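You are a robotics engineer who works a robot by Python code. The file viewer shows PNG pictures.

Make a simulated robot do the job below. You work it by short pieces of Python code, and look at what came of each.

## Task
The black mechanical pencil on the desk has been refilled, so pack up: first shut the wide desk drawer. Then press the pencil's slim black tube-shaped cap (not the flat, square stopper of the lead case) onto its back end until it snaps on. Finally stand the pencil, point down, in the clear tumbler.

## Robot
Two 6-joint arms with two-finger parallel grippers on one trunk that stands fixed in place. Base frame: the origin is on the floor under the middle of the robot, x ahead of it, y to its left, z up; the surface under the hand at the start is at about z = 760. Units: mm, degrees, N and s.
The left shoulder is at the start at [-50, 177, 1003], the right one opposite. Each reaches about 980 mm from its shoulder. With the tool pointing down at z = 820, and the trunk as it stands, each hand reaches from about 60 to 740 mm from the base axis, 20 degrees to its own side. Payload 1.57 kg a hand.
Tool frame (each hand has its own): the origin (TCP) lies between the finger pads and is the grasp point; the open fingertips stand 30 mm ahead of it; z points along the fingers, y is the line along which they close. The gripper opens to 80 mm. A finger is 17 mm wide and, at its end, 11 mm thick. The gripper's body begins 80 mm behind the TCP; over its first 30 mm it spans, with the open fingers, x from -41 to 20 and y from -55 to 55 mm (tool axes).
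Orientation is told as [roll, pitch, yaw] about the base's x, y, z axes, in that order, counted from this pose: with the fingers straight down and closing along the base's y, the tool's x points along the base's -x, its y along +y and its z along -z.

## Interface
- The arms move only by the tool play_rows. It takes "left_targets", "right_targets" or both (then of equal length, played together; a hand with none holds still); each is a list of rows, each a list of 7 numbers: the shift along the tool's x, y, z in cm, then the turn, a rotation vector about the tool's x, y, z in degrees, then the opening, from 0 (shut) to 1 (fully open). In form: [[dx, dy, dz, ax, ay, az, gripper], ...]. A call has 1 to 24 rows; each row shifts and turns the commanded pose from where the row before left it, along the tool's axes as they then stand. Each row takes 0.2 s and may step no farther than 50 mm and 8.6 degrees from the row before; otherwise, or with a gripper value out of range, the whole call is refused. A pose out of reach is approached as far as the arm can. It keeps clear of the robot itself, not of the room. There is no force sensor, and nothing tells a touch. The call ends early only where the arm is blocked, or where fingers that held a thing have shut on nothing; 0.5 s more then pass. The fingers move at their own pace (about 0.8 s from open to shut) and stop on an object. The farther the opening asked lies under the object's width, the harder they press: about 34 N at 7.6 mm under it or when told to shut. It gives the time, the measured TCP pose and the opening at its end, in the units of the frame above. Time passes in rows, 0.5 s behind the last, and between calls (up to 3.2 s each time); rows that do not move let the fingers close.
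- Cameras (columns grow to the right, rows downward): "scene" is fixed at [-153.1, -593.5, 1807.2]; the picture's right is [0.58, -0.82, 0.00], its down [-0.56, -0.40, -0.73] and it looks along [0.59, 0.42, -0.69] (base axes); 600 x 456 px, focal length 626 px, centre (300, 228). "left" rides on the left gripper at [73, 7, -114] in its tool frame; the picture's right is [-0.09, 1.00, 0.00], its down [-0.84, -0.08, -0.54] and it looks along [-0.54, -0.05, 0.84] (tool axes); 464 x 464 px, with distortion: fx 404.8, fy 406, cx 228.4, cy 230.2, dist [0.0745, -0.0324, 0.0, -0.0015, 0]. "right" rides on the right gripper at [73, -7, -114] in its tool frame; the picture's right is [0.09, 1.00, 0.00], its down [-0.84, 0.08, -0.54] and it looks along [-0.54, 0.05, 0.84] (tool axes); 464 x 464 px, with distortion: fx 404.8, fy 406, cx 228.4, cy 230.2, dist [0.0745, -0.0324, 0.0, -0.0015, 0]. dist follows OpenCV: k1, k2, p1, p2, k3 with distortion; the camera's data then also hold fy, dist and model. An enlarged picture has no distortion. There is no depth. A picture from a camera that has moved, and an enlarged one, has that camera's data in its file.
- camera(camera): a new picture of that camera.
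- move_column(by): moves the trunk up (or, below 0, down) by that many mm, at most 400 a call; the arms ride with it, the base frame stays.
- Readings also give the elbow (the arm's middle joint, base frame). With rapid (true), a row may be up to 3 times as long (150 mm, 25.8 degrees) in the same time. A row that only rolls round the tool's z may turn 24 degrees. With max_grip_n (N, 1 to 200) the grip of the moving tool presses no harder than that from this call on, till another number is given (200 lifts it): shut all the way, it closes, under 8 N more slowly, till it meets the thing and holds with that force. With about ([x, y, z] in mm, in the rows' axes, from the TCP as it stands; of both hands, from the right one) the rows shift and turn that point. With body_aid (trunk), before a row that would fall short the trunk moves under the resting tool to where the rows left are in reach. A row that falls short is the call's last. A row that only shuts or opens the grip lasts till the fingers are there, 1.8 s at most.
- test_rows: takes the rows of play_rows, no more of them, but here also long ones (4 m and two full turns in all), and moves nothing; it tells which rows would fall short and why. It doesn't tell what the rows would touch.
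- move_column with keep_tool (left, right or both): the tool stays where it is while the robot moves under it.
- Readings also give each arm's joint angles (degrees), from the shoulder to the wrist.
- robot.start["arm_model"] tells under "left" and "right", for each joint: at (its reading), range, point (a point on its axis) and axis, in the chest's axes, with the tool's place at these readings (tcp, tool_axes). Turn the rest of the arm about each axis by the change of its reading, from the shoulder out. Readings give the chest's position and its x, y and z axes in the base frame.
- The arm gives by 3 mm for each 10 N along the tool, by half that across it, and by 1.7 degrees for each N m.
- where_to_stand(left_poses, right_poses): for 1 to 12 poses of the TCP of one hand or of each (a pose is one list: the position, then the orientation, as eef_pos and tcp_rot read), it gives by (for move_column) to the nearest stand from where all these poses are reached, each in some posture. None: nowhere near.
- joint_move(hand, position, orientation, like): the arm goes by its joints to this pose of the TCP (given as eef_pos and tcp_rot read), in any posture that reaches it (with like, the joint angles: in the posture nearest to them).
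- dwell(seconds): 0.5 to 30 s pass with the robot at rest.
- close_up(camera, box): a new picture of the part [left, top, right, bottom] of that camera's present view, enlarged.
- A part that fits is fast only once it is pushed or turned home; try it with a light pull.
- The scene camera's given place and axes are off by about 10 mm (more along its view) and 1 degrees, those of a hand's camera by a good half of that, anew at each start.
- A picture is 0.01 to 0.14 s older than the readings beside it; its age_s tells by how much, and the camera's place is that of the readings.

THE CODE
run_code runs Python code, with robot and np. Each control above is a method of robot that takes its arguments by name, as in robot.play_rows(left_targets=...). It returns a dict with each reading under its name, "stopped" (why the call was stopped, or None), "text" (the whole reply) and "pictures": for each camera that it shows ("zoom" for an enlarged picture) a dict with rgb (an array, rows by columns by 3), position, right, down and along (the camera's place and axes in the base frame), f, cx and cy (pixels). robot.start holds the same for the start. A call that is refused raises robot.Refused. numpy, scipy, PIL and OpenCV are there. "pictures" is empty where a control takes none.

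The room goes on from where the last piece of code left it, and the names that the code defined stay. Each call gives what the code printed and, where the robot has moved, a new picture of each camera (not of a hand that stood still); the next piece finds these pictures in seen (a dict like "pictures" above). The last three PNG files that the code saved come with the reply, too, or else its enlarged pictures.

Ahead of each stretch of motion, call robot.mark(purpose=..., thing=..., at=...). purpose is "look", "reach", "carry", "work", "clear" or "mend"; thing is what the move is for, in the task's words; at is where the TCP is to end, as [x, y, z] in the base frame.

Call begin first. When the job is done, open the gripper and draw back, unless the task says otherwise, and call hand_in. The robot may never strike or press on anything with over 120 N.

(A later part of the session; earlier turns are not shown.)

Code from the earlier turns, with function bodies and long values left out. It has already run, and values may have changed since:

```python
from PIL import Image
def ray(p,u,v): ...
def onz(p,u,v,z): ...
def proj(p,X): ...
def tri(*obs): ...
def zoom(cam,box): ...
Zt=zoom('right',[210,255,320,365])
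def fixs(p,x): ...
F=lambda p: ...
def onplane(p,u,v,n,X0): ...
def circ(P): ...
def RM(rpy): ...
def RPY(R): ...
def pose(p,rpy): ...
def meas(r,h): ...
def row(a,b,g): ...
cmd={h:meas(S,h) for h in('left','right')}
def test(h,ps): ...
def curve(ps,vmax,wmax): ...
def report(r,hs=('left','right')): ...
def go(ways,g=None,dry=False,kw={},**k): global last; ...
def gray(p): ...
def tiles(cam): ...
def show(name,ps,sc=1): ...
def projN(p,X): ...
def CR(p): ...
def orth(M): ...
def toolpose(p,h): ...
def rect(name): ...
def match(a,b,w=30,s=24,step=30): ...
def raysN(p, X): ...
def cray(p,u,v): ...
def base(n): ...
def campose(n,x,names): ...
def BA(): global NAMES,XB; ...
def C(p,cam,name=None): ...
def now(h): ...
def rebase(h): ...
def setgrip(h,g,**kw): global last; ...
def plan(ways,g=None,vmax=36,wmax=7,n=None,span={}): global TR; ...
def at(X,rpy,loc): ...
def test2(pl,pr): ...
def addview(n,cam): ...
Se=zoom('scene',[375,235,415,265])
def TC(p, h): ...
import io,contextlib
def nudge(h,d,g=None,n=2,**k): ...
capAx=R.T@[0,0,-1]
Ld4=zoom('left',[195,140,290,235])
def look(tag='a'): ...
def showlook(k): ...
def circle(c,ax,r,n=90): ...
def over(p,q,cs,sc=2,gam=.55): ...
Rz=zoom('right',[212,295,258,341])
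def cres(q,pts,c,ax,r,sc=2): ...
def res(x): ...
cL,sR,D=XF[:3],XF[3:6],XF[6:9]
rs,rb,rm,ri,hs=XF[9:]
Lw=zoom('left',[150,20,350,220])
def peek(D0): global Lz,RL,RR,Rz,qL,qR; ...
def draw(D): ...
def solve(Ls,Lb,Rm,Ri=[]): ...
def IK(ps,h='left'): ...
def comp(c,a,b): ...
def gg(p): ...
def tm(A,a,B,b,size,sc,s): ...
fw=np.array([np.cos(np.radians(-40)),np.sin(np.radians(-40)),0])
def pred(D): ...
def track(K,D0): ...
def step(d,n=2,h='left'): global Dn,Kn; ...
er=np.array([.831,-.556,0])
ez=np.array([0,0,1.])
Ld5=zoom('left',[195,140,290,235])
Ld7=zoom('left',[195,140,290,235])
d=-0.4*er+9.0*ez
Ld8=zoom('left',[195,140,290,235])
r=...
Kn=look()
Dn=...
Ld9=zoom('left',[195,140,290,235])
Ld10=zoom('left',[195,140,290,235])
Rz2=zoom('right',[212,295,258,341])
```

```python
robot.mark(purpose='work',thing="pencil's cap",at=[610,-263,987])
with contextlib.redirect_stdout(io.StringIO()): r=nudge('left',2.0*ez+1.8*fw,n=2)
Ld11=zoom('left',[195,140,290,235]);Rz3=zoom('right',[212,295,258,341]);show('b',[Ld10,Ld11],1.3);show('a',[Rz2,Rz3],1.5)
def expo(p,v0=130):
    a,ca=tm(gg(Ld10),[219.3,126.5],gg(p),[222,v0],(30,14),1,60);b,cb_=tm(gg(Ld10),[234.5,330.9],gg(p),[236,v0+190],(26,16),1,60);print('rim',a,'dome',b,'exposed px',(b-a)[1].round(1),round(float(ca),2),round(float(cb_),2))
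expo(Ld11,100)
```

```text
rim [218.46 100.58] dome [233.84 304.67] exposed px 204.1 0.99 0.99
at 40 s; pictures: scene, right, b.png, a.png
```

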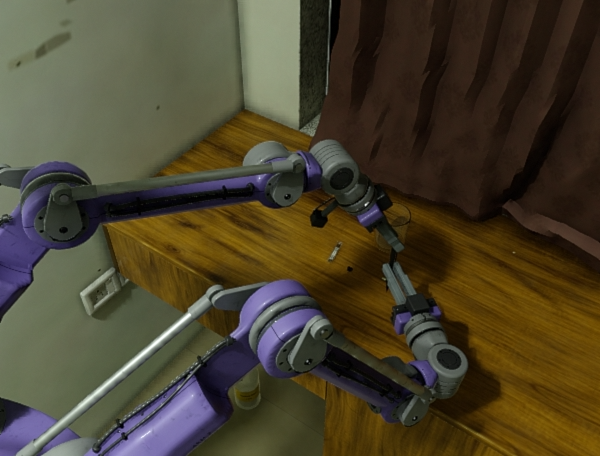

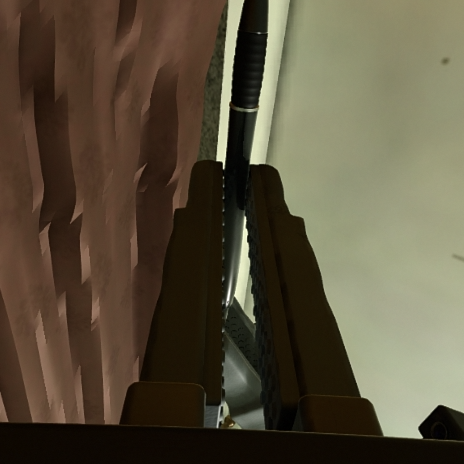

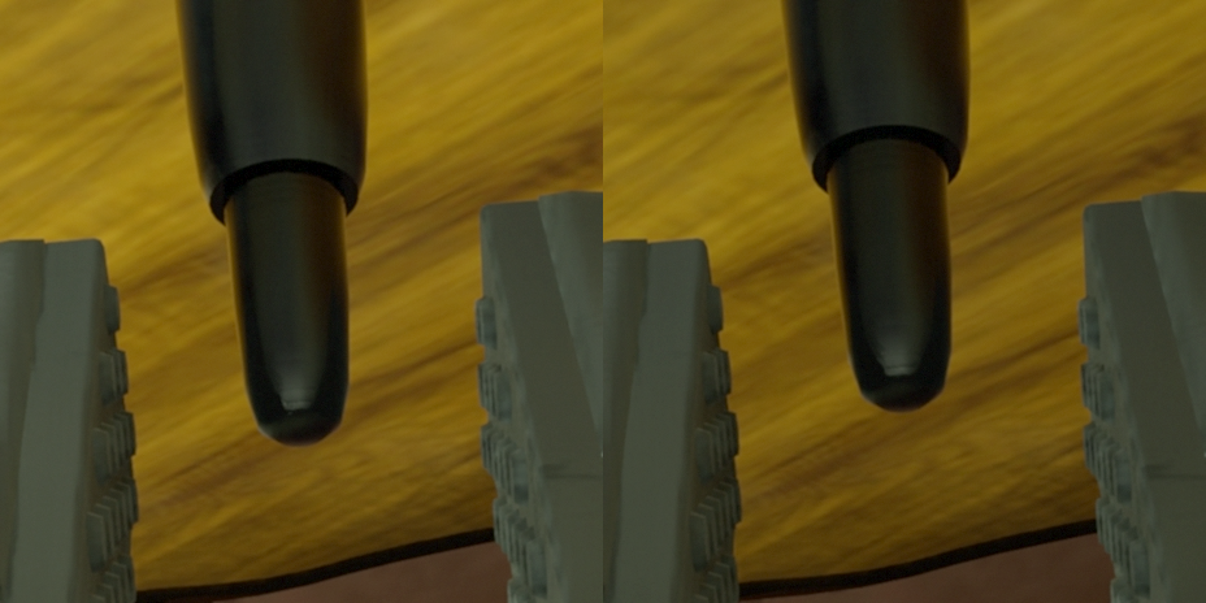

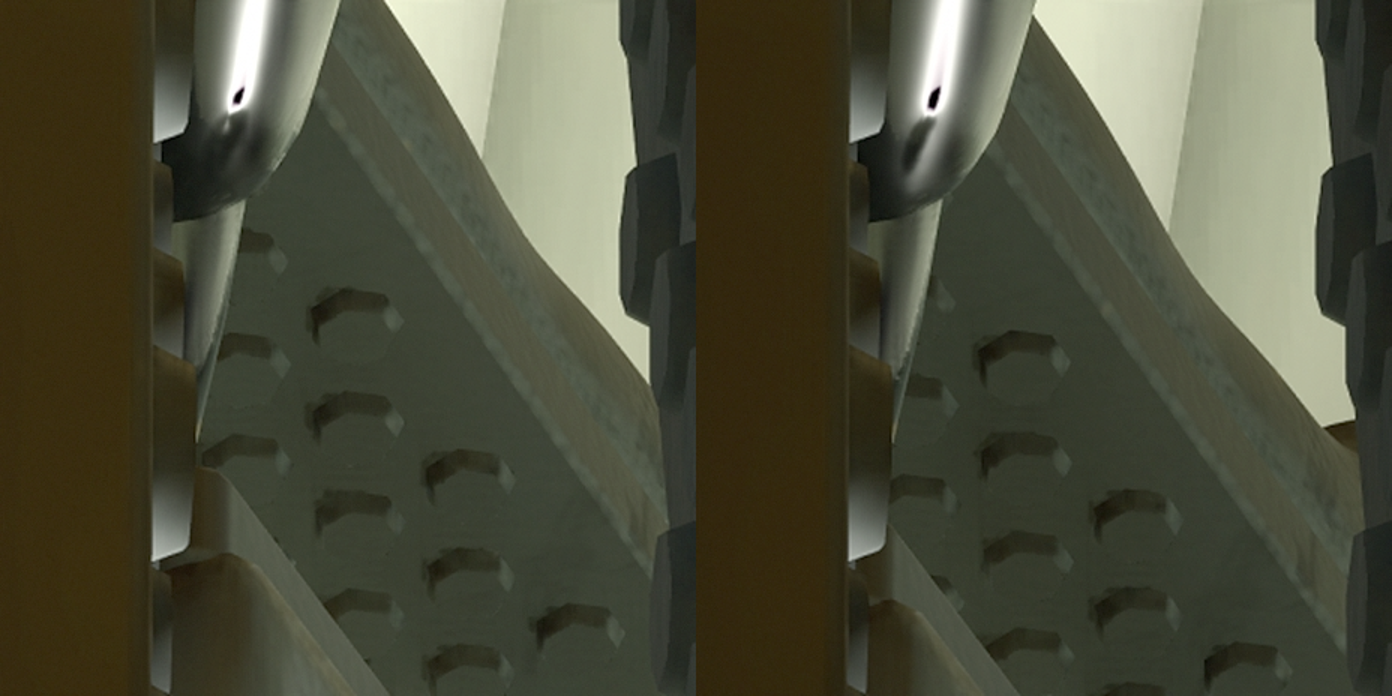

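```python
setgrip('left',0);Ld12=zoom('left',[195,140,290,235]);expo(Ld12,100)
with contextlib.redirect_stdout(io.StringIO()): r=nudge('left',-10*ez+0.3*fw,n=6)
print(r['left_eef_pos'],r['left_finger_gap'],r['right_eef_pos'],r['right_joint angles'],r['stopped'])
Ld13=zoom('left',[195,140,290,235]);Rz4=zoom('right',[212,295,258,341]);show('b',[Ld12,Ld13],1.3);show('a',[Rz3,Rz4],1.5);expo(Ld13,125)
```

```text
left [608.0, -262.6, 990.8] [-0.1, -33.0, -39.9] gap 5.4 err [-1.65 -0.41 -1.74] [-0.    0.13  0.05] q [-33.8, 42.6, 0.0, 90.9, 0.0, 50.9, -7.7]
t 41.1 stopped None chest [-79.1, 0.4, 1006.7]
rim [218.55  98.94] dome [237.54 302.2 ] exposed px 203.3 0.99 0.97
[610.4, -262.2, 987.3] 5.3 [601.9, -288.8, 898.4] [28.4, 53.9, 0.0, 138.1, 94.3, 78.5, -96.8] None
rim [223.27 128.22] dome [238.4  302.38] exposed px 174.2 0.99 0.97
at 43 s; pictures: scene, right, left, b.png, a.png
```

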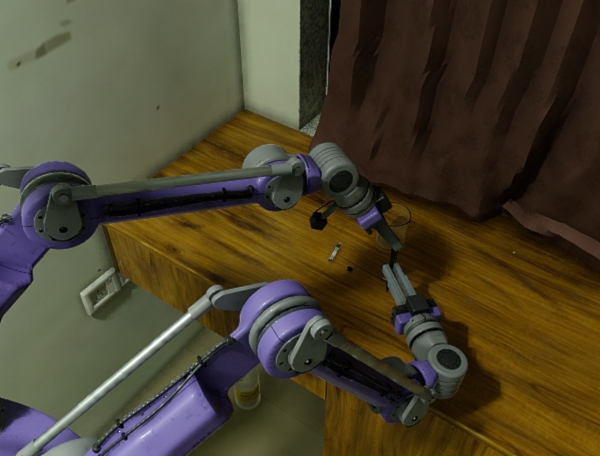

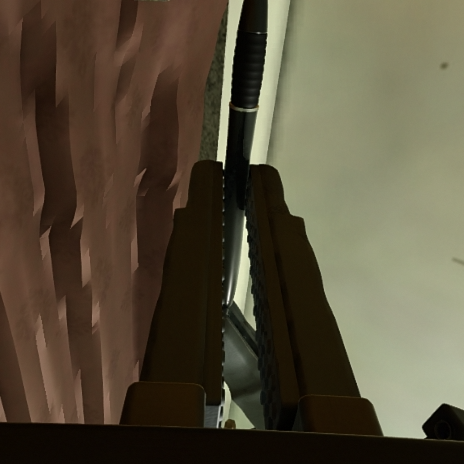

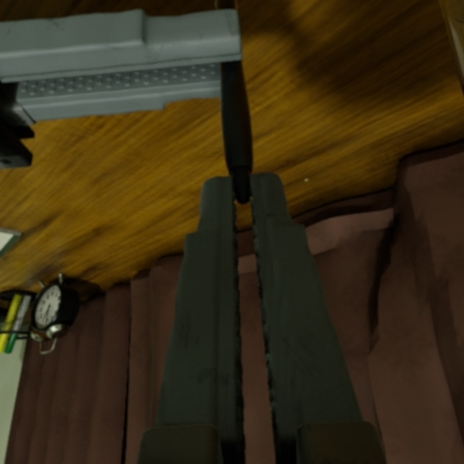

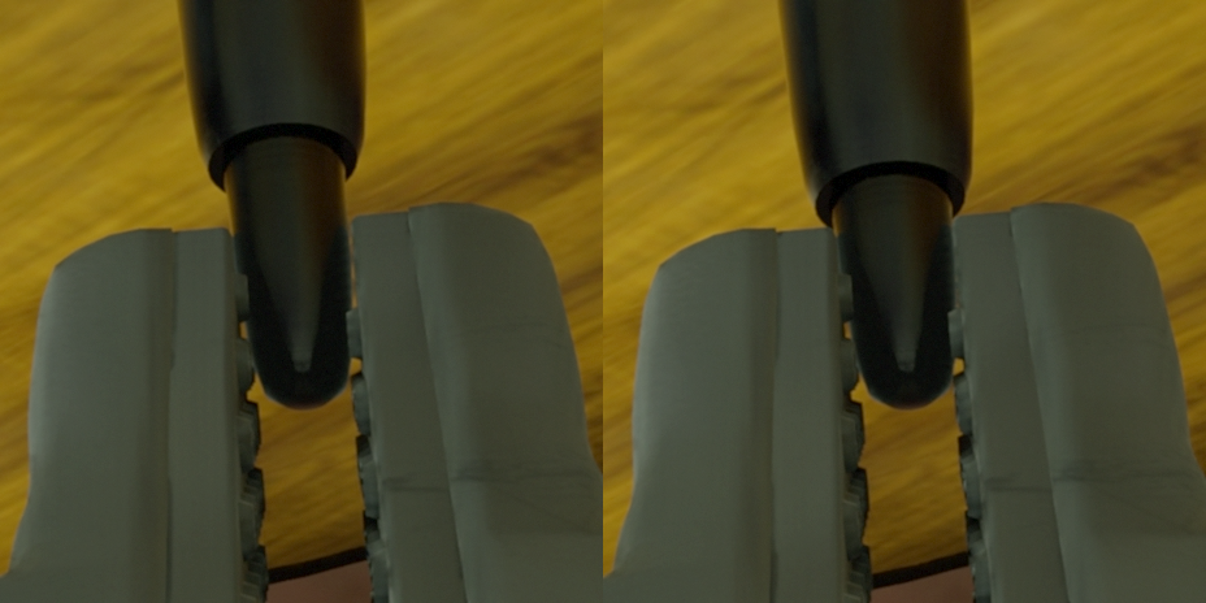

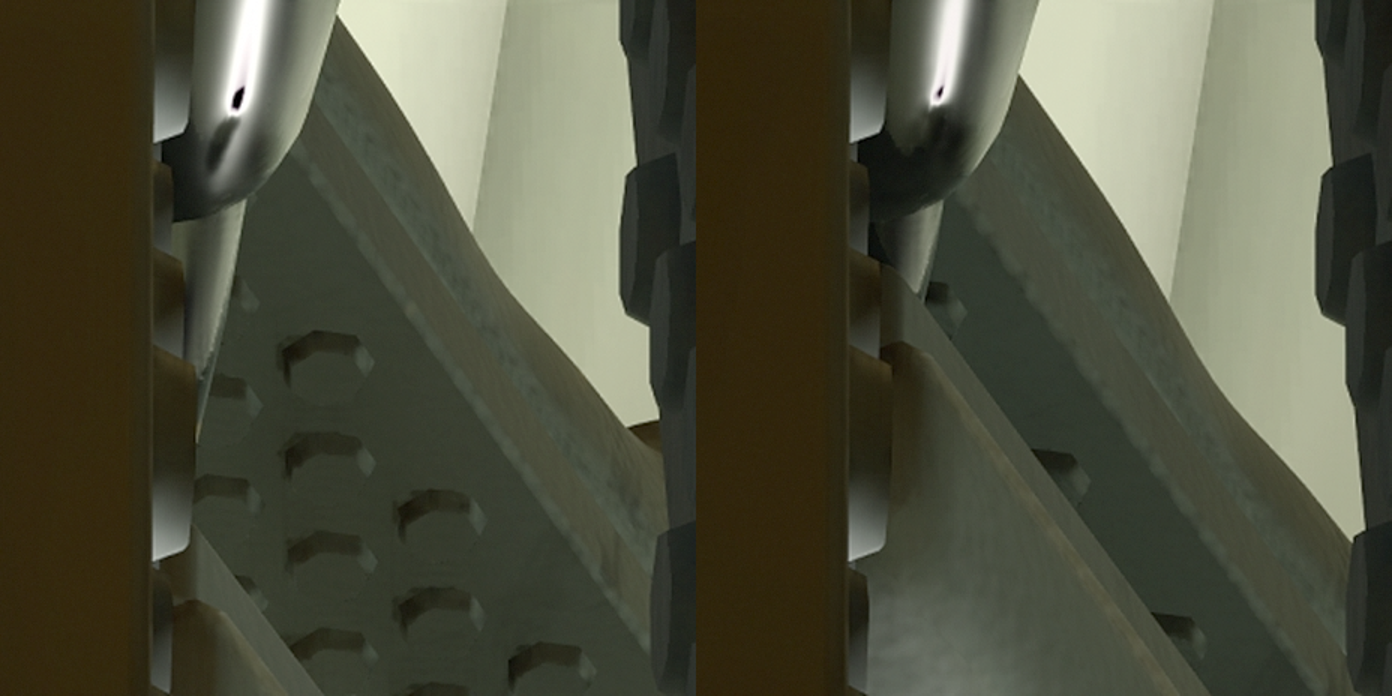

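```python
robot.mark(purpose='work',thing="pencil's cap",at=[609,-262,993])
with contextlib.redirect_stdout(io.StringIO()): r=nudge('left',11.9*ez-0.5*fw,n=6)
print(r['left_eef_pos'],r['left_finger_gap'],r['right_eef_pos'],r['right_joint angles'],r['stopped'])
Ld14=zoom('left',[195,140,290,235]);Rz5=zoom('right',[212,295,258,341]);show('b',[Ld12,Ld13,Ld14],1.3);expo(Ld14,100)
```

```text
[609.1, -261.2, 992.1] 5.3 [601.0, -287.8, 902.0] [28.4, 53.9, 0.0, 138.0, 94.9, 78.6, -97.0] None
rim [219.13  98.81] dome [238.12 302.27] exposed px 203.5 0.99 0.97
at 44 s; pictures: scene, right, left, b.png
```

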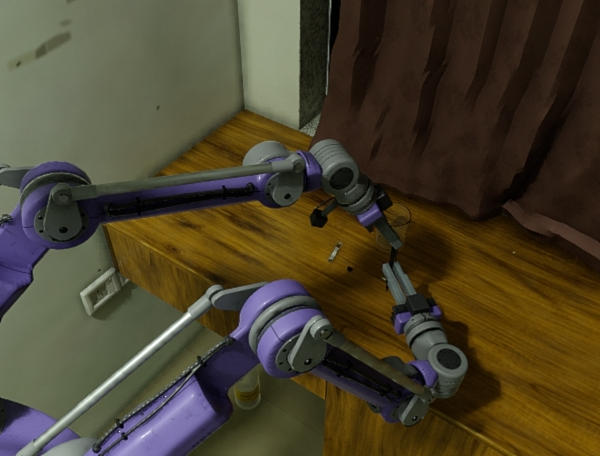

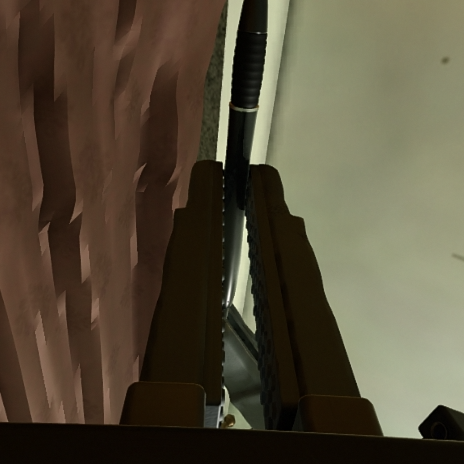

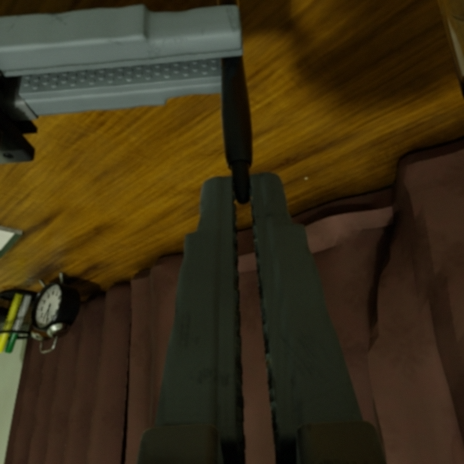

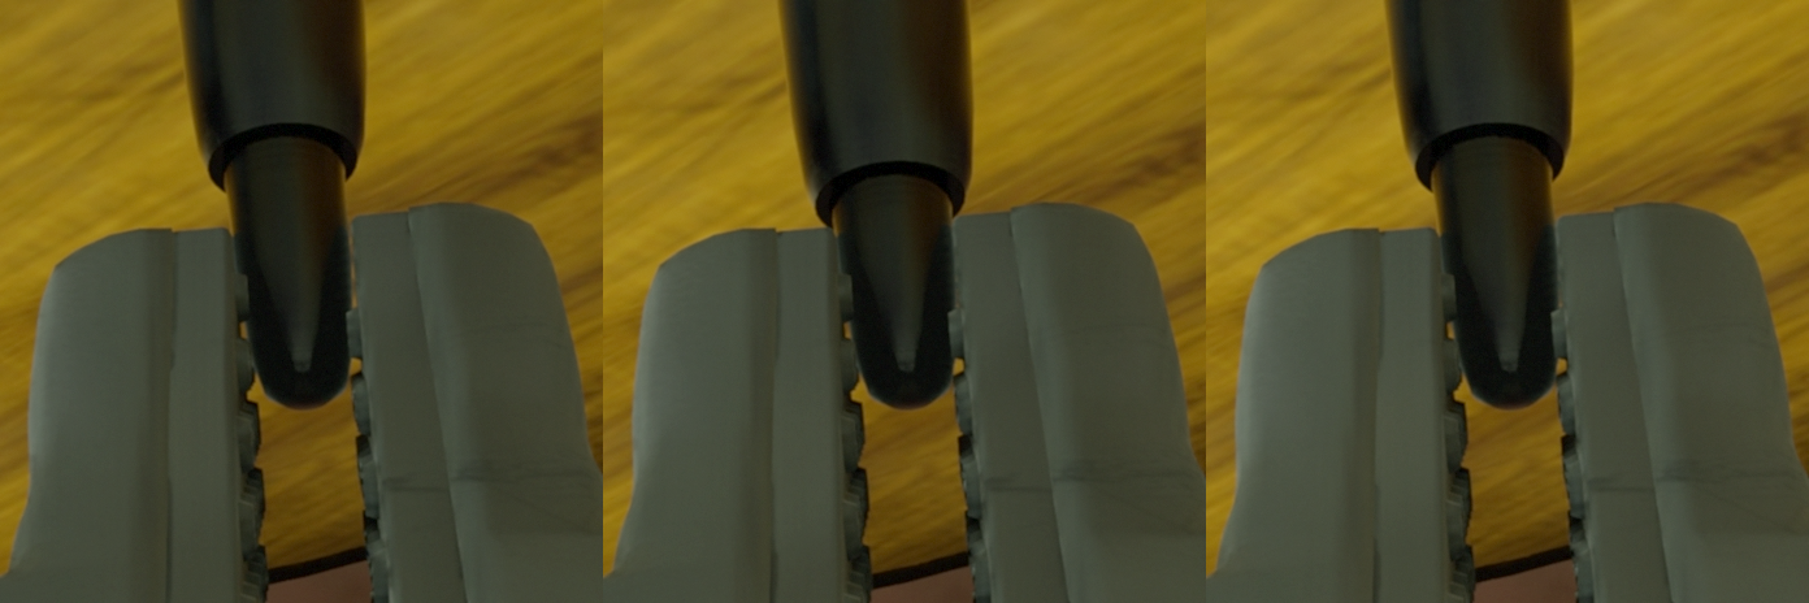

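```python
robot.mark(purpose='clear',thing="pencil's cap",at=[540,-110,1040])
setgrip('left',0.35);Ld15=zoom('left',[195,140,290,235]);expo(Ld15,90)
c=cmd['left']
go({'left':[(c[0]-35*c[1][:,2],c[1]),(np.array([540,-110,1040.]),c[1])]},vmax=30)
St=zoom('scene',[355,190,435,266]);Lt=zoom('left',[300,70,464,234])
show('a',[St],1.5);show('b',[Lt],1.5)
cZt=C(Zt,'right','R0')
print('base',circ([onz(cZt,u,v,759.7) for u,v in [(95,115),(130,67),(200,42),(270,63),(303,105)]]))
for z in(849,851,853):print(z,circ([onz(cZt,u,v,z) for u,v in [(83,335),(225,232),(361,320),(210,429)]]),circ([onz(cZt,u,v,z) for u,v in [(90,335),(225,239),(354,320),(210,424)]]))
for z in(768,772,776):print(z,circ([onz(cZt,u,v,z) for u,v in [(105,145),(299,135),(200,68),(200,214)]]))
```

```text
left [609.5, -261.9, 993.7] [-0.2, -33.0, -39.9] gap 28.5 err [ 0.01  0.16 -0.74] [-0.06  0.18 -0.01] q [-33.9, 42.5, 0.0, 90.7, -0.1, 50.9, -7.5]
t 44.8 stopped None chest [-79.1, 0.4, 1006.7]
rim [220.68  81.89] dome [237.53 298.63] exposed px 216.7 0.98 0.99
left 9 rows, max step 3.1 0.0
left [539.8, -108.3, 1035.4] [-0.1, -33.1, -40.0] gap 28.5 err [-0.2  1.7 -4.6] [-0.06  0.05 -0.05] q [-24.1, 16.2, 0.0, 98.6, 7.9, 51.5, -20.1]
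right [601.1, -287.9, 901.5] [-42.4, -89.8, 92.2] gap 8.7 err [-2.51  1.63  1.5 ] [-0.2  -0.01 -0.2 ] q [28.4, 53.9, 0.0, 138.0, 94.8, 78.6, -97.0]
t 47.1 stopped None chest [-79.1, 0.4, 1006.7]
base (array([ 804.54, -177.61]), np.float64(34.78438175199058))
849 (array([ 806.29, -176.99]), np.float64(40.18626697260984)) (array([ 806.47, -176.94]), np.float64(37.97889355186425))
851 (array([ 804.15, -177.45]), np.float64(39.95298138476215)) (array([ 804.33, -177.4 ]), np.float64(37.7584220033721))
853 (array([ 802.02, -177.9 ]), np.float64(39.719695796916064)) (array([ 802.2 , -177.85]), np.float64(37.53795045485828))
768 (array([ 804.47, -177.28]), np.float64(31.52310282304848))
772 (array([ 801.03, -178.02]), np.float64(31.22678029440523))
776 (array([ 797.59, -178.75]), np.float64(30.93045776575252))
at 47 s; pictures: scene, right, left, a.png, b.png
```

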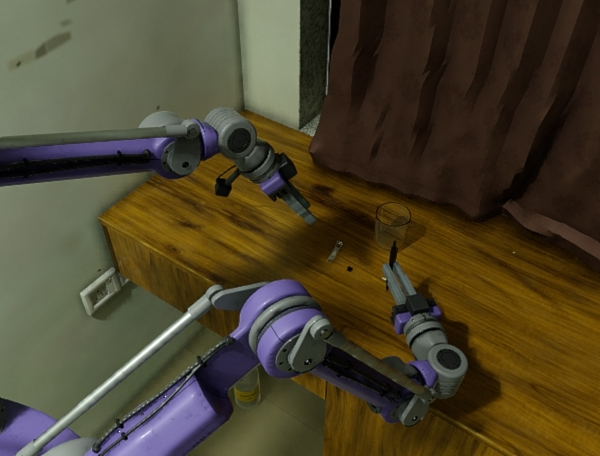

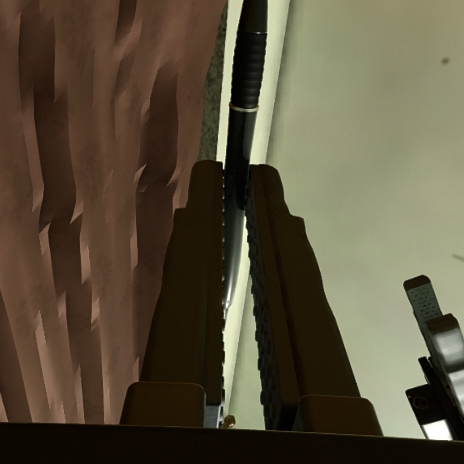

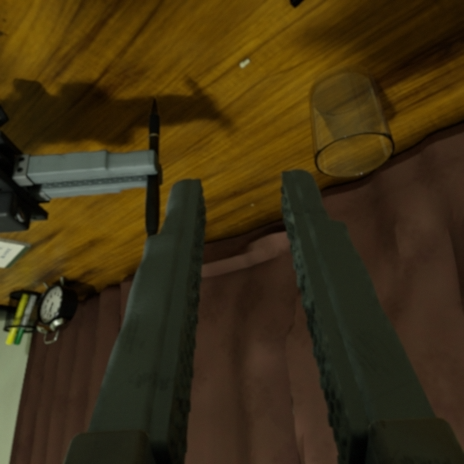

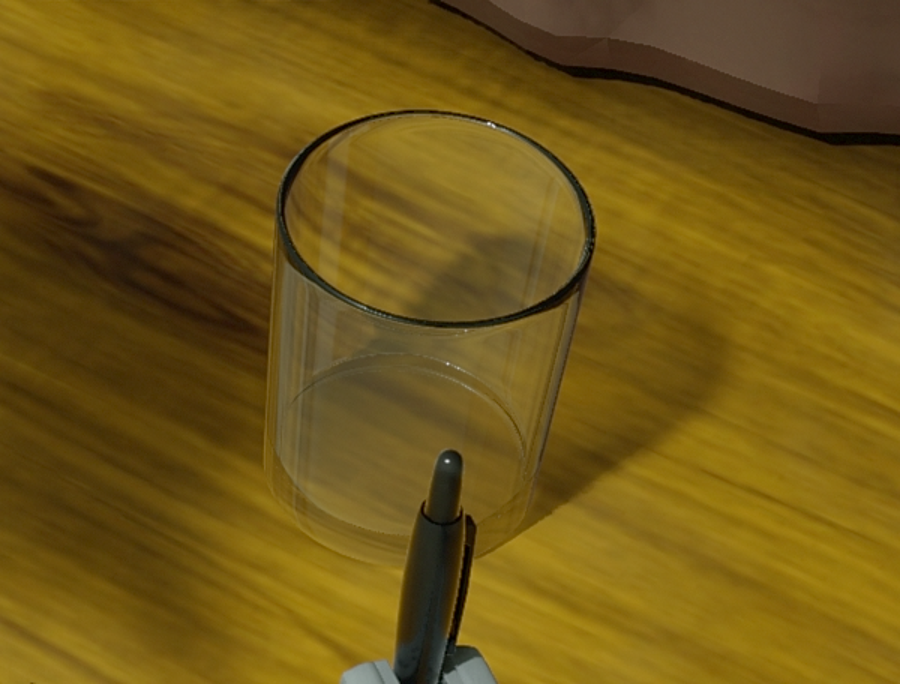

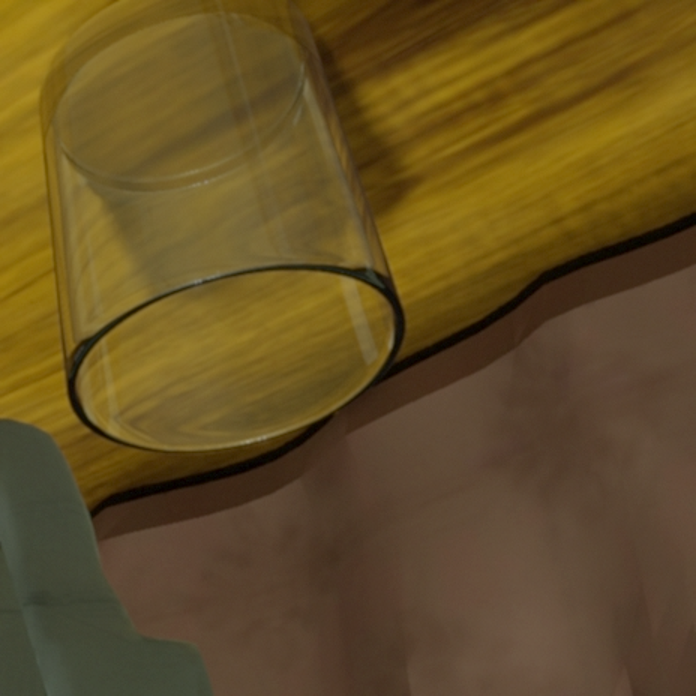

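```python
show('a',[Ld11,Ld14,Ld15],1.3)
Su=zoom('scene',[378,235,412,261]);Ru=zoom('right',[212,295,258,341])
Image.fromarray(np.hstack([over(Se,None,[],1.5,.5),over(Su,None,[],1.5,.5)])).save('b.png');show('c',[Rz2,Rz3,Ru],1.3)
```

```text
at 47 s; pictures: a.png, b.png, c.png
```

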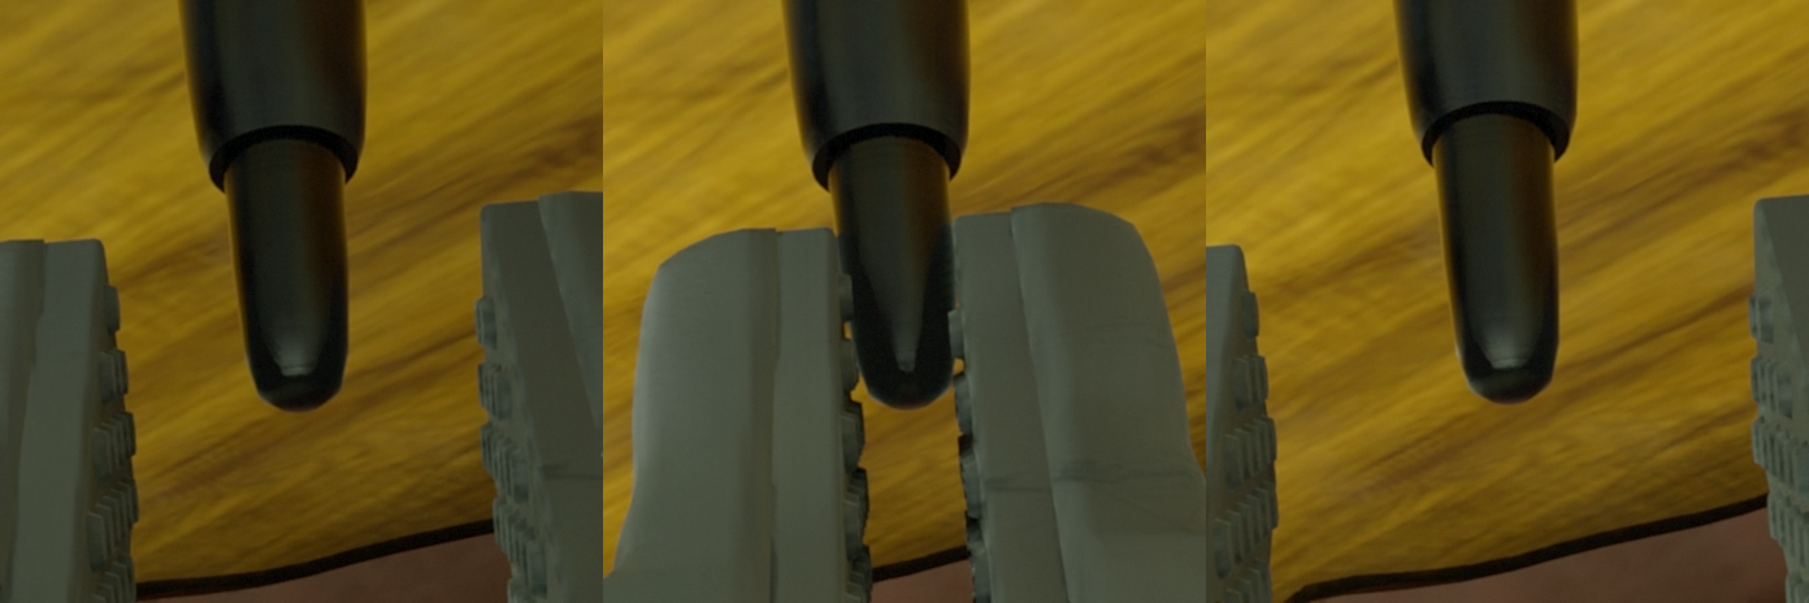

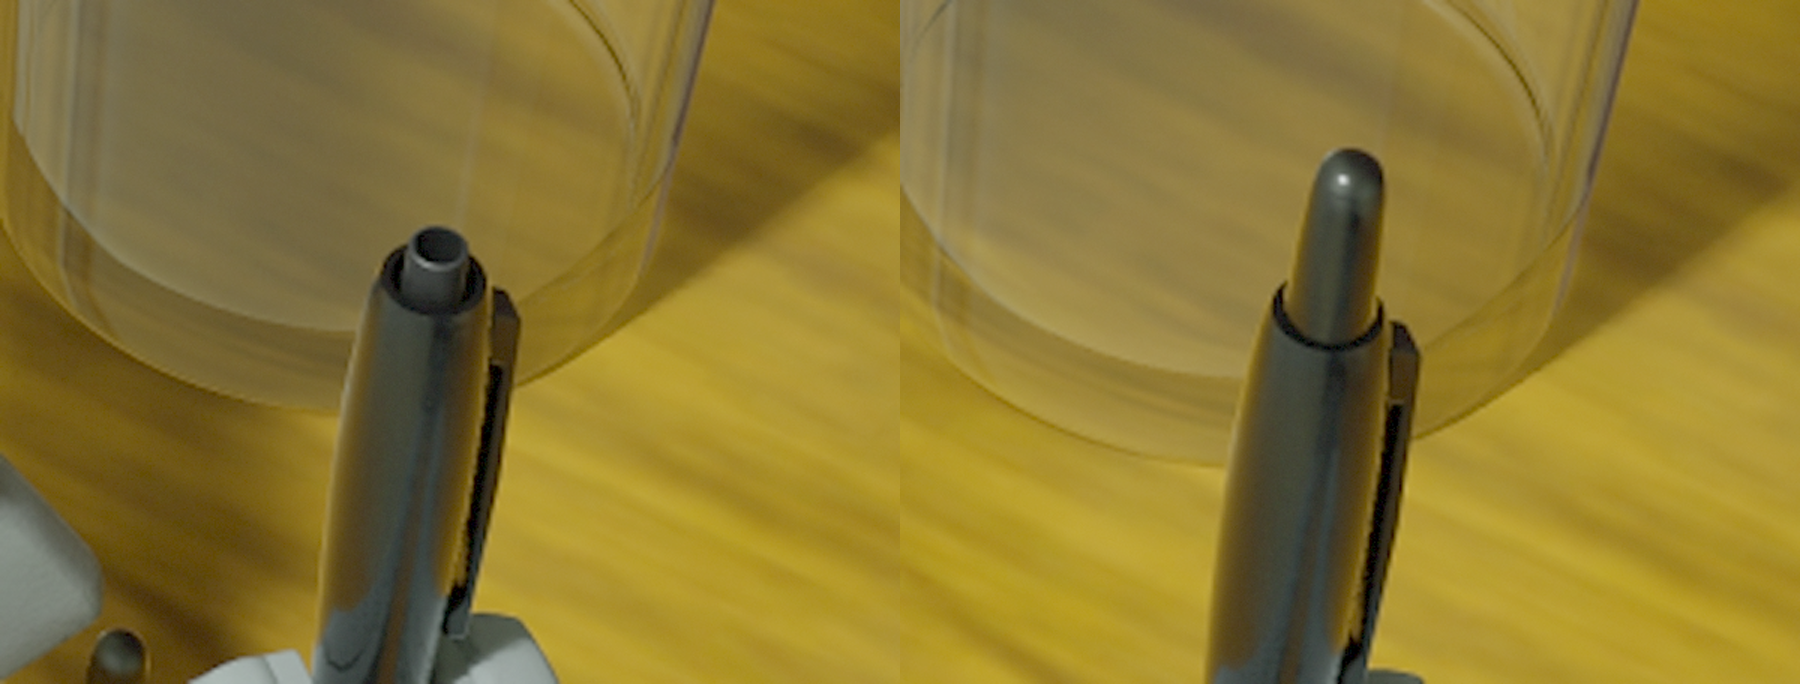

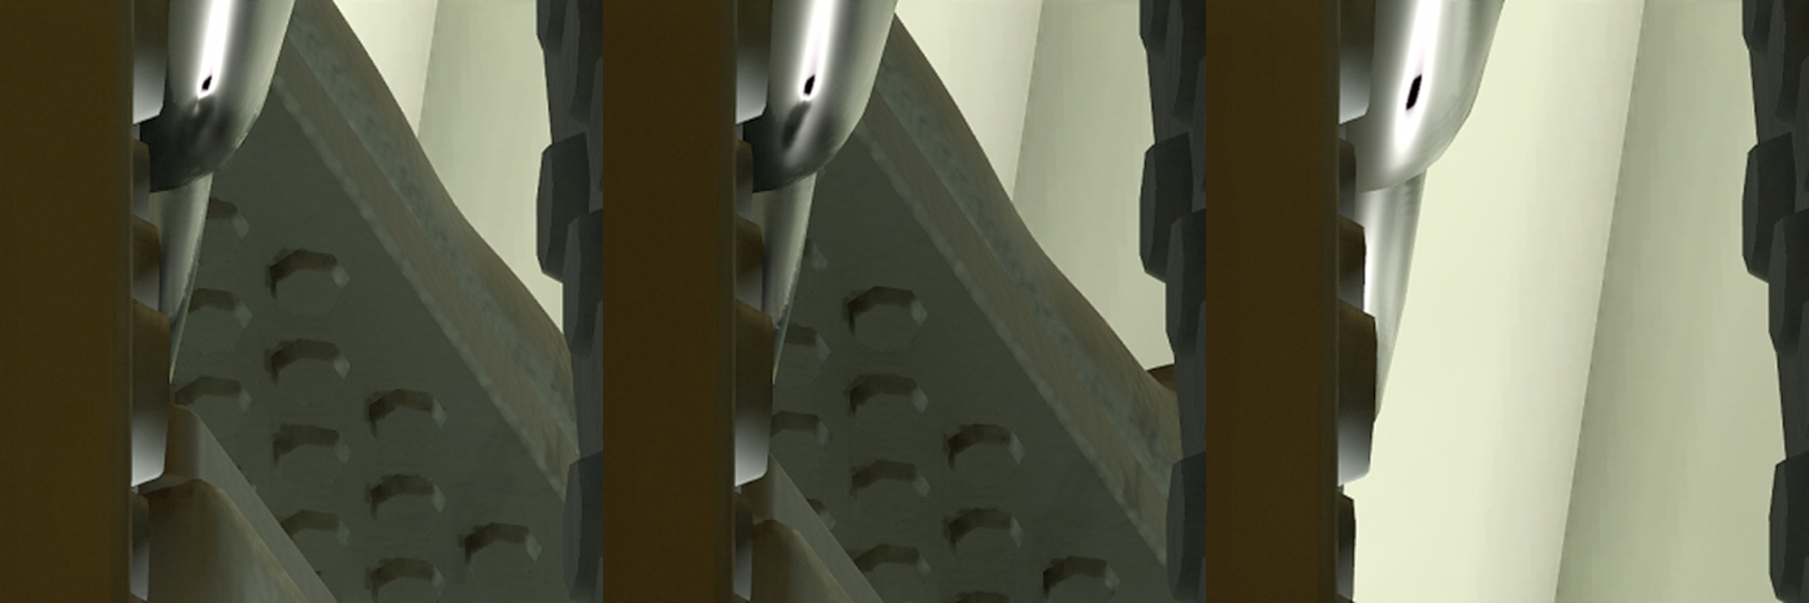

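```python
qd=TC(Ld4,'left');upL=-capAx;fL=np.cross([0,1,0],upL);fL*=np.sign(fL[2])
dome0=onplane(qd,238,345,fL,cL+1.0*fL);hd=(dome0-cL)@upL
rim0=onplane(qd,225,150,fL,cL-4.2*fL)
def depth(vr,vd,fwd):
    a=onplane(qd,221,vr,fL,cL-(4.2+fwd)*fL);b=onplane(qd,237,vd,fL,cL+(1.0-fwd)*fL);return round(float((b-a)@upL-hd-hs),2)
print(hd,[depth(*x) for x in[(156.2,345,0),(172.1,345,-.5),(150,345,0),(142.5,345,0),(126.5,330.9,0),(100.6,304.7,1),(128.2,302.4,1),(98.8,302.3,1),(81.9,298.6,1)]])
goal=(c[0]+[0,0,-0.3],c[1])
robot.mark(purpose='mend',thing="pencil's cap",at=[float(x) for x in goal[0]])
go({'left':[(c[0]-40*c[1][:,2],c[1]),(c[0]-18*c[1][:,2],c[1])]},{'left':0.25},vmax=24)
go({'left':[goal]},n=5)
Ld16=zoom('left',[195,140,290,235]);Rz6=zoom('right',[212,295,258,341]);show('b',[Ld15,Ld16],1.3);show('a',[Rz3,Rz6],1.5);expo(Ld16,90)
```

```text
16.734749996278055 [-7.05, -8.39, -6.5, -5.83, -5.6, -5.63, -8.29, -5.67, -4.46]
left 9 rows, max step 2.9 0.0
left [602.6, -255.0, 1010.9] [-0.1, -33.1, -40.0] gap 20.4 err [0.64 0.74 1.38] [-0.06  0.05 -0.05] q [-33.8, 39.8, 0.0, 89.9, 0.0, 50.8, -7.6]
right [601.0, -288.0, 901.6] [-44.1, -89.8, 94.0] gap 8.7 err [-2.61  1.53  1.6 ] [-0.2  -0.01 -0.1 ] q [28.4, 53.9, 0.0, 138.0, 94.9, 78.6, -97.0]
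t 49.3 stopped None chest [-79.2, 0.4, 1006.7]
left 5 rows, max step 0.58 0.0
left [609.6, -261.1, 994.1] [0.0, -33.0, -40.0] gap 20.4 err [ 0.11  0.96 -0.04] [ 0.06  0.08 -0.  ] q [-33.8, 42.5, 0.0, 90.6, 0.0, 50.8, -7.6]
right [601.1, -288.0, 901.5] [-41.8, -89.9, 91.6] gap 8.7 err [-2.51  1.53  1.5 ] [-0.1 -0.  -0.2] q [28.4, 53.9, 0.0, 138.0, 94.8, 78.6, -96.9]
t 50.6 stopped None chest [-79.1, 0.4, 1006.7]
rim [217.91  72.3 ] dome [234.68 288.4 ] exposed px 216.1 0.97 0.98
at 51 s; pictures: scene, left, b.png, a.png
```

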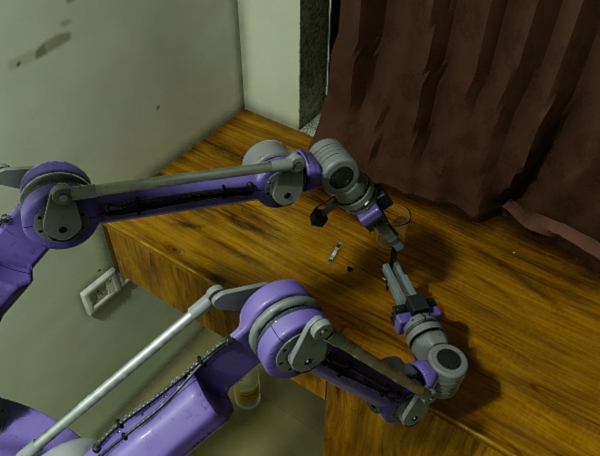

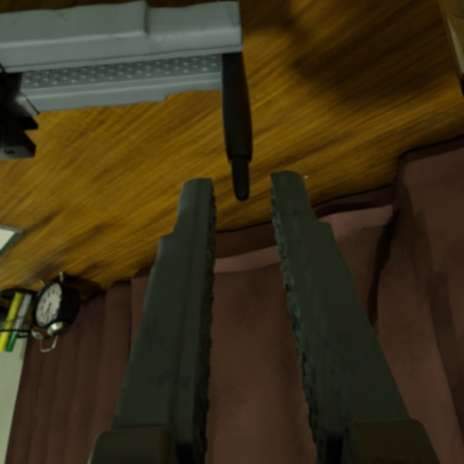

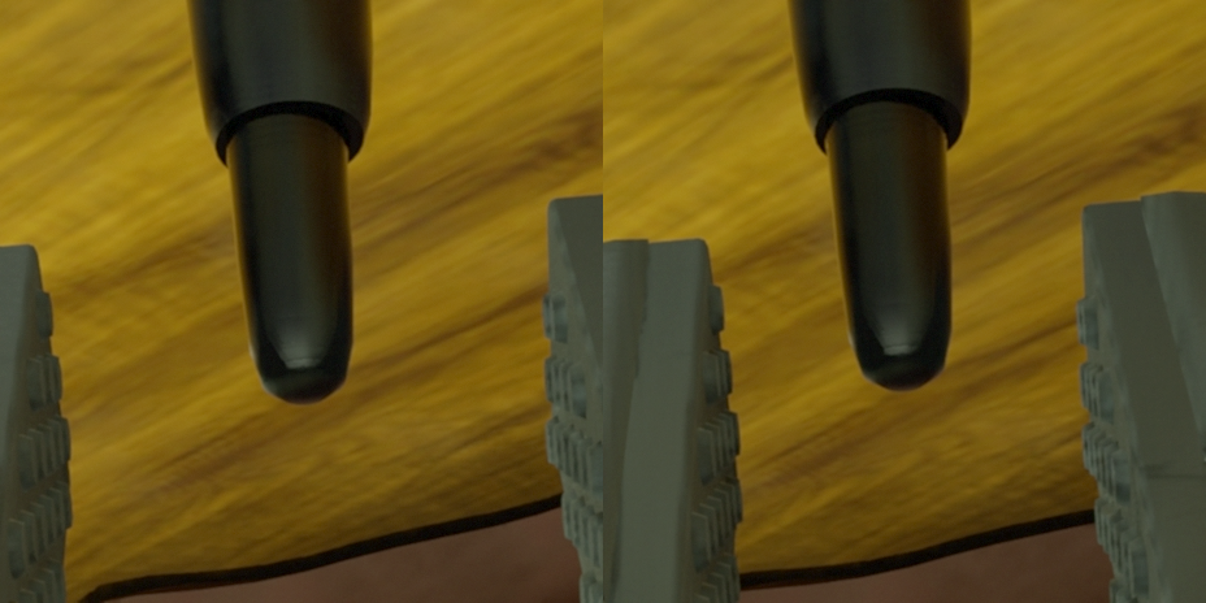

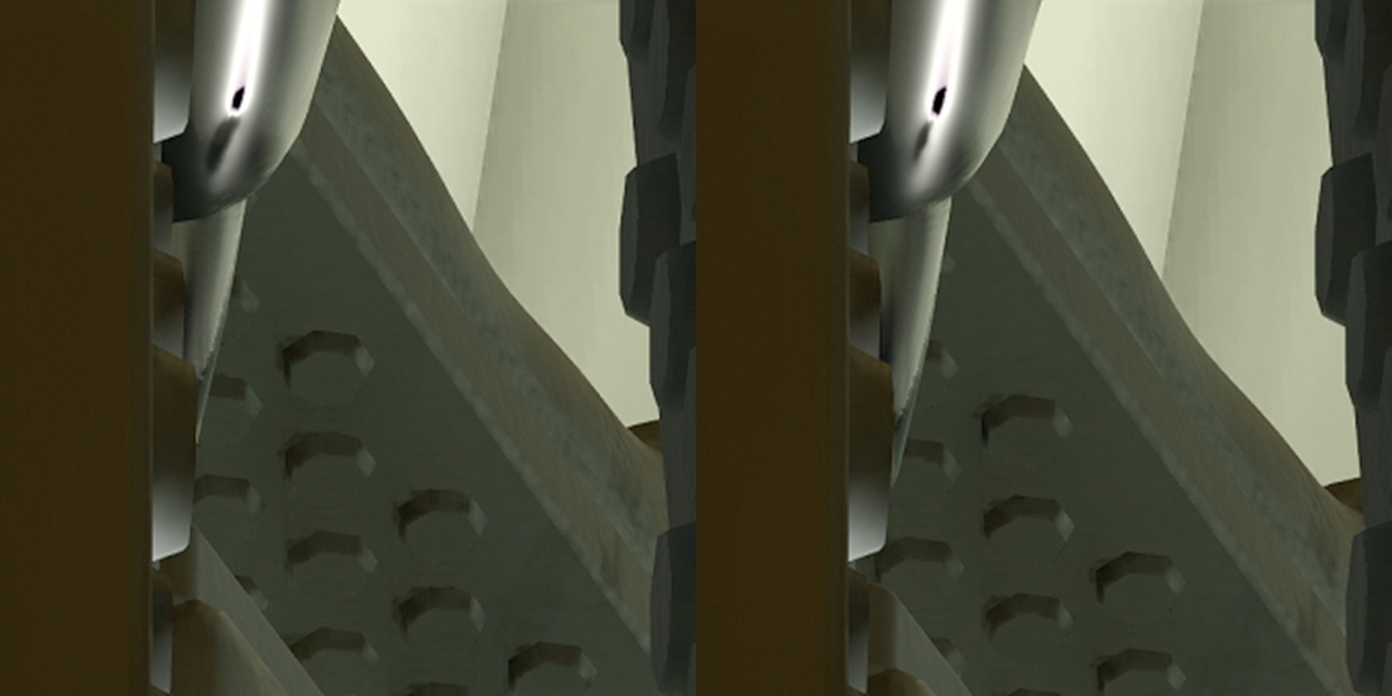

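```python
def expo(p,v0=100):
    a,ca=tm(gg(Ld10),[219.3,126.5],gg(p),[222,v0],(30,14),1,60);b,cb_=tm(gg(Ld10),[234.5,330.9],gg(p),[236,295],(26,16),1,70)
    d=depth(a[1],b[1],1);print('rim',a,'dome',b,'exposed px',(b-a)[1].round(1),'depth',d,round(float(ca),2),round(float(cb_),2));return d
def LZ():return zoom('left',[195,140,290,235])
def push(d,n):
    with contextlib.redirect_stdout(io.StringIO()): r=nudge('left',d,n=n)
    print('cmd z',round(cmd['left'][0][2]-zref,2),r['left_eef_pos'],r['left_finger_gap'],r['right_eef_pos'],r['right_joint angles'],r['stopped'],r['time_s'])
    p=LZ();expo(p);return p
robot.mark(purpose='work',thing="pencil's cap",at=[609.5,-262,985])
setgrip('left',0);Q=[LZ()];d0=expo(Q[0]);zref=cmd['left'][0][2]-d0
Q.append(push(-9*ez,6));Q.append(push(-3.5*ez+0.2*fw,3));Q.append(push(-3.5*ez+0.2*fw,3))
show('b',Q);show('a',[Rz6,zoom('right',[212,295,258,341])],1.5)
```

```text
left [609.7, -261.2, 994.2] [0.0, -33.0, -40.0] gap 5.4 err [0.21 0.86 0.06] [ 0.06  0.08 -0.  ] q [-33.9, 42.5, 0.0, 90.6, -0.1, 50.8, -7.6]
t 51.4 stopped None chest [-79.1, 0.4, 1006.7]
rim [218.76  71.69] dome [235.45 287.47] exposed px 215.8 depth -4.48 0.98 0.97
cmd z -13.48 [609.6, -261.6, 989.0] 5.4 [600.9, -288.5, 897.1] [28.4, 54.0, 0.0, 138.1, 94.5, 78.6, -97.0] None 52.8
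rim [222.73 113.73] dome [235.4 287.4] exposed px 173.7 depth -8.29 0.99 0.97
cmd z -16.98 [608.0, -261.7, 987.1] 5.4 [601.5, -288.0, 896.2] [28.4, 54.0, 0.0, 138.1, 94.1, 78.6, -96.9] None 53.5
rim [221.97 114.73] dome [235.64 287.55] exposed px 172.8 depth -8.36 0.99 0.97
cmd z -20.48 [607.6, -262.9, 985.6] 5.4 [601.8, -288.6, 897.1] [28.4, 53.9, 0.0, 138.0, 93.8, 78.5, -96.7] None 54.4
rim [220.13 124.41] dome [237.92 298.41] exposed px 174.0 depth -8.3 0.98 0.97
at 54 s; pictures: scene, right, left, b.png, a.png
```

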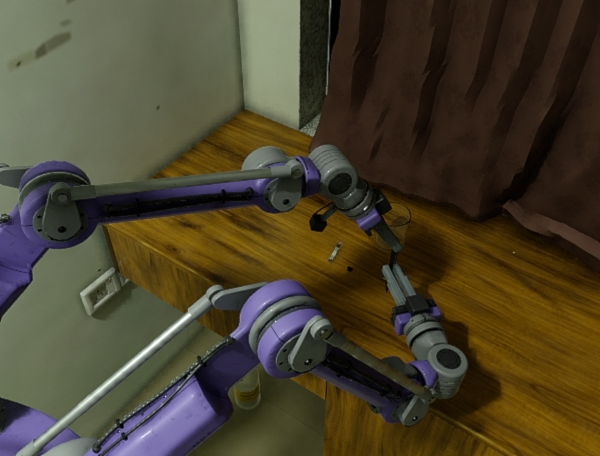

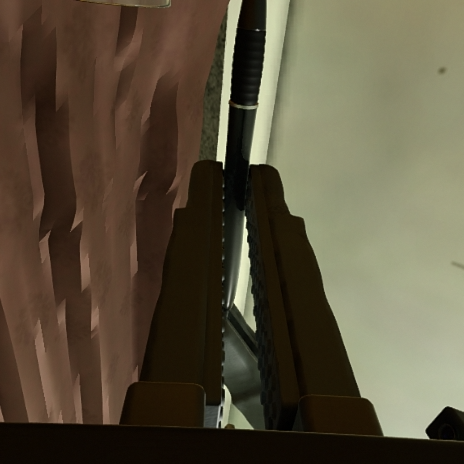

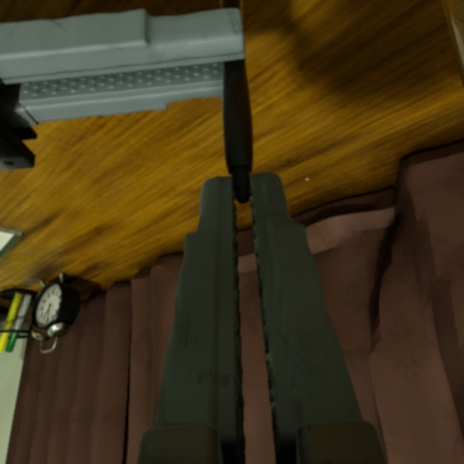

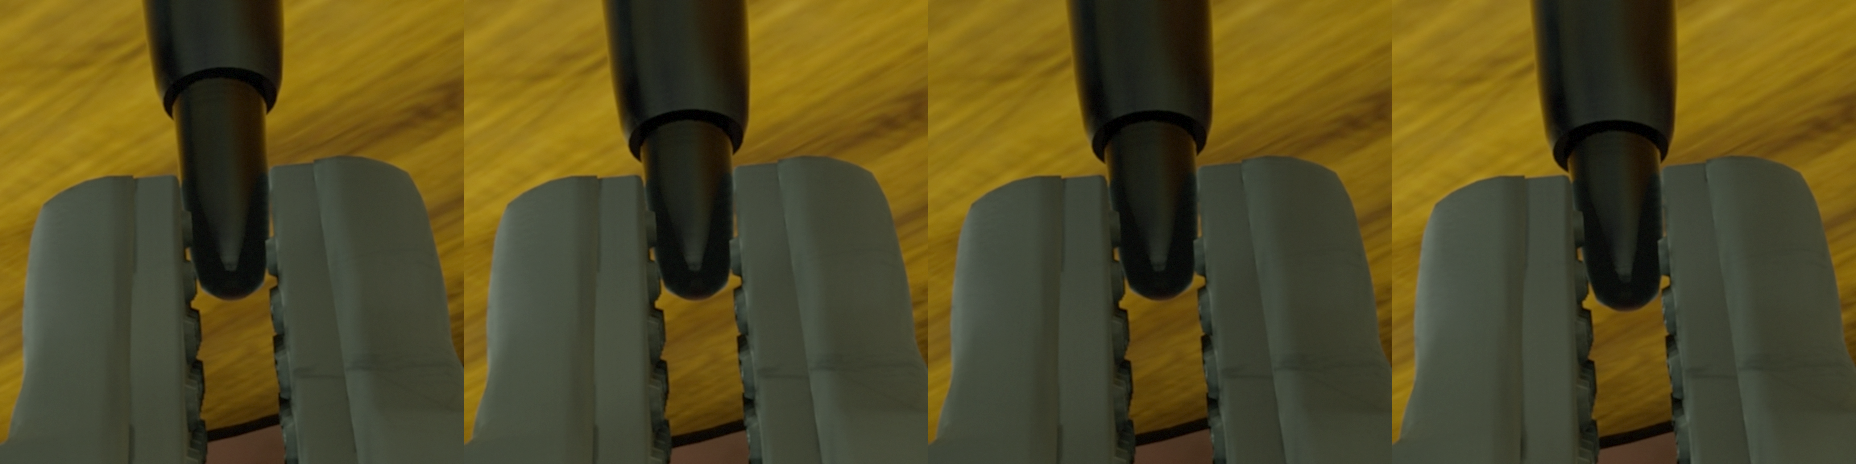

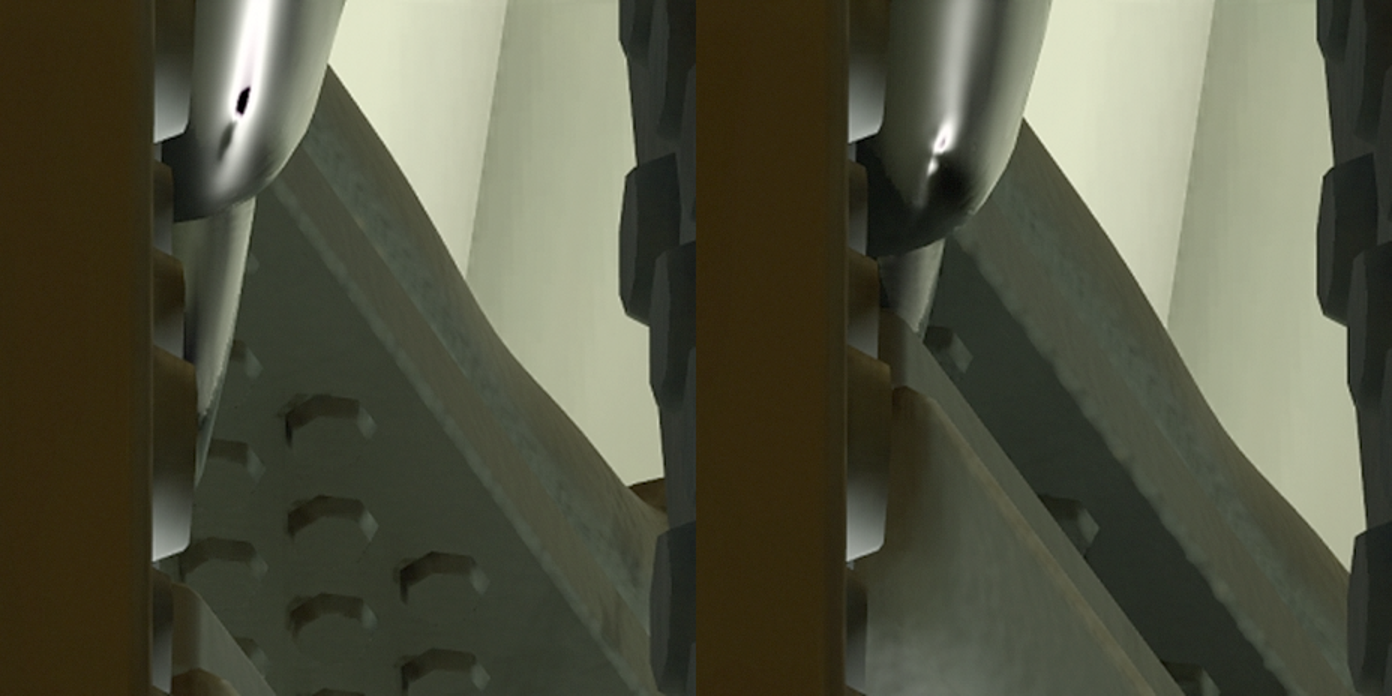

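```python
Q=[Q[-1]]
Q.append(push(7.5*ez-0.3*fw,8));Q.append(push(1.8*ez,4))
show('b',Q);show('a',[Rz6,zoom('right',[212,295,258,341])],1.5);show('c',[Lw,zoom('left',[150,0,350,200])],1.5)
```

```text
cmd z -12.98 [609.1, -262.6, 988.7] 5.4 [601.2, -287.4, 899.8] [28.3, 53.8, 0.0, 137.9, 94.3, 78.5, -96.8] None 56.3
rim [218.56 123.92] dome [237.24 299.63] exposed px 175.7 depth -8.15 0.98 0.97
cmd z -11.18 [608.7, -262.3, 989.1] 5.4 [601.0, -287.5, 900.1] [28.3, 53.8, 0.0, 137.9, 94.5, 78.6, -97.0] None 57.4
rim [219.47 123.31] dome [237.71 299.55] exposed px 176.2 depth -8.1 0.97 0.97
at 57 s; pictures: scene, right, left, b.png, a.png, c.png
```

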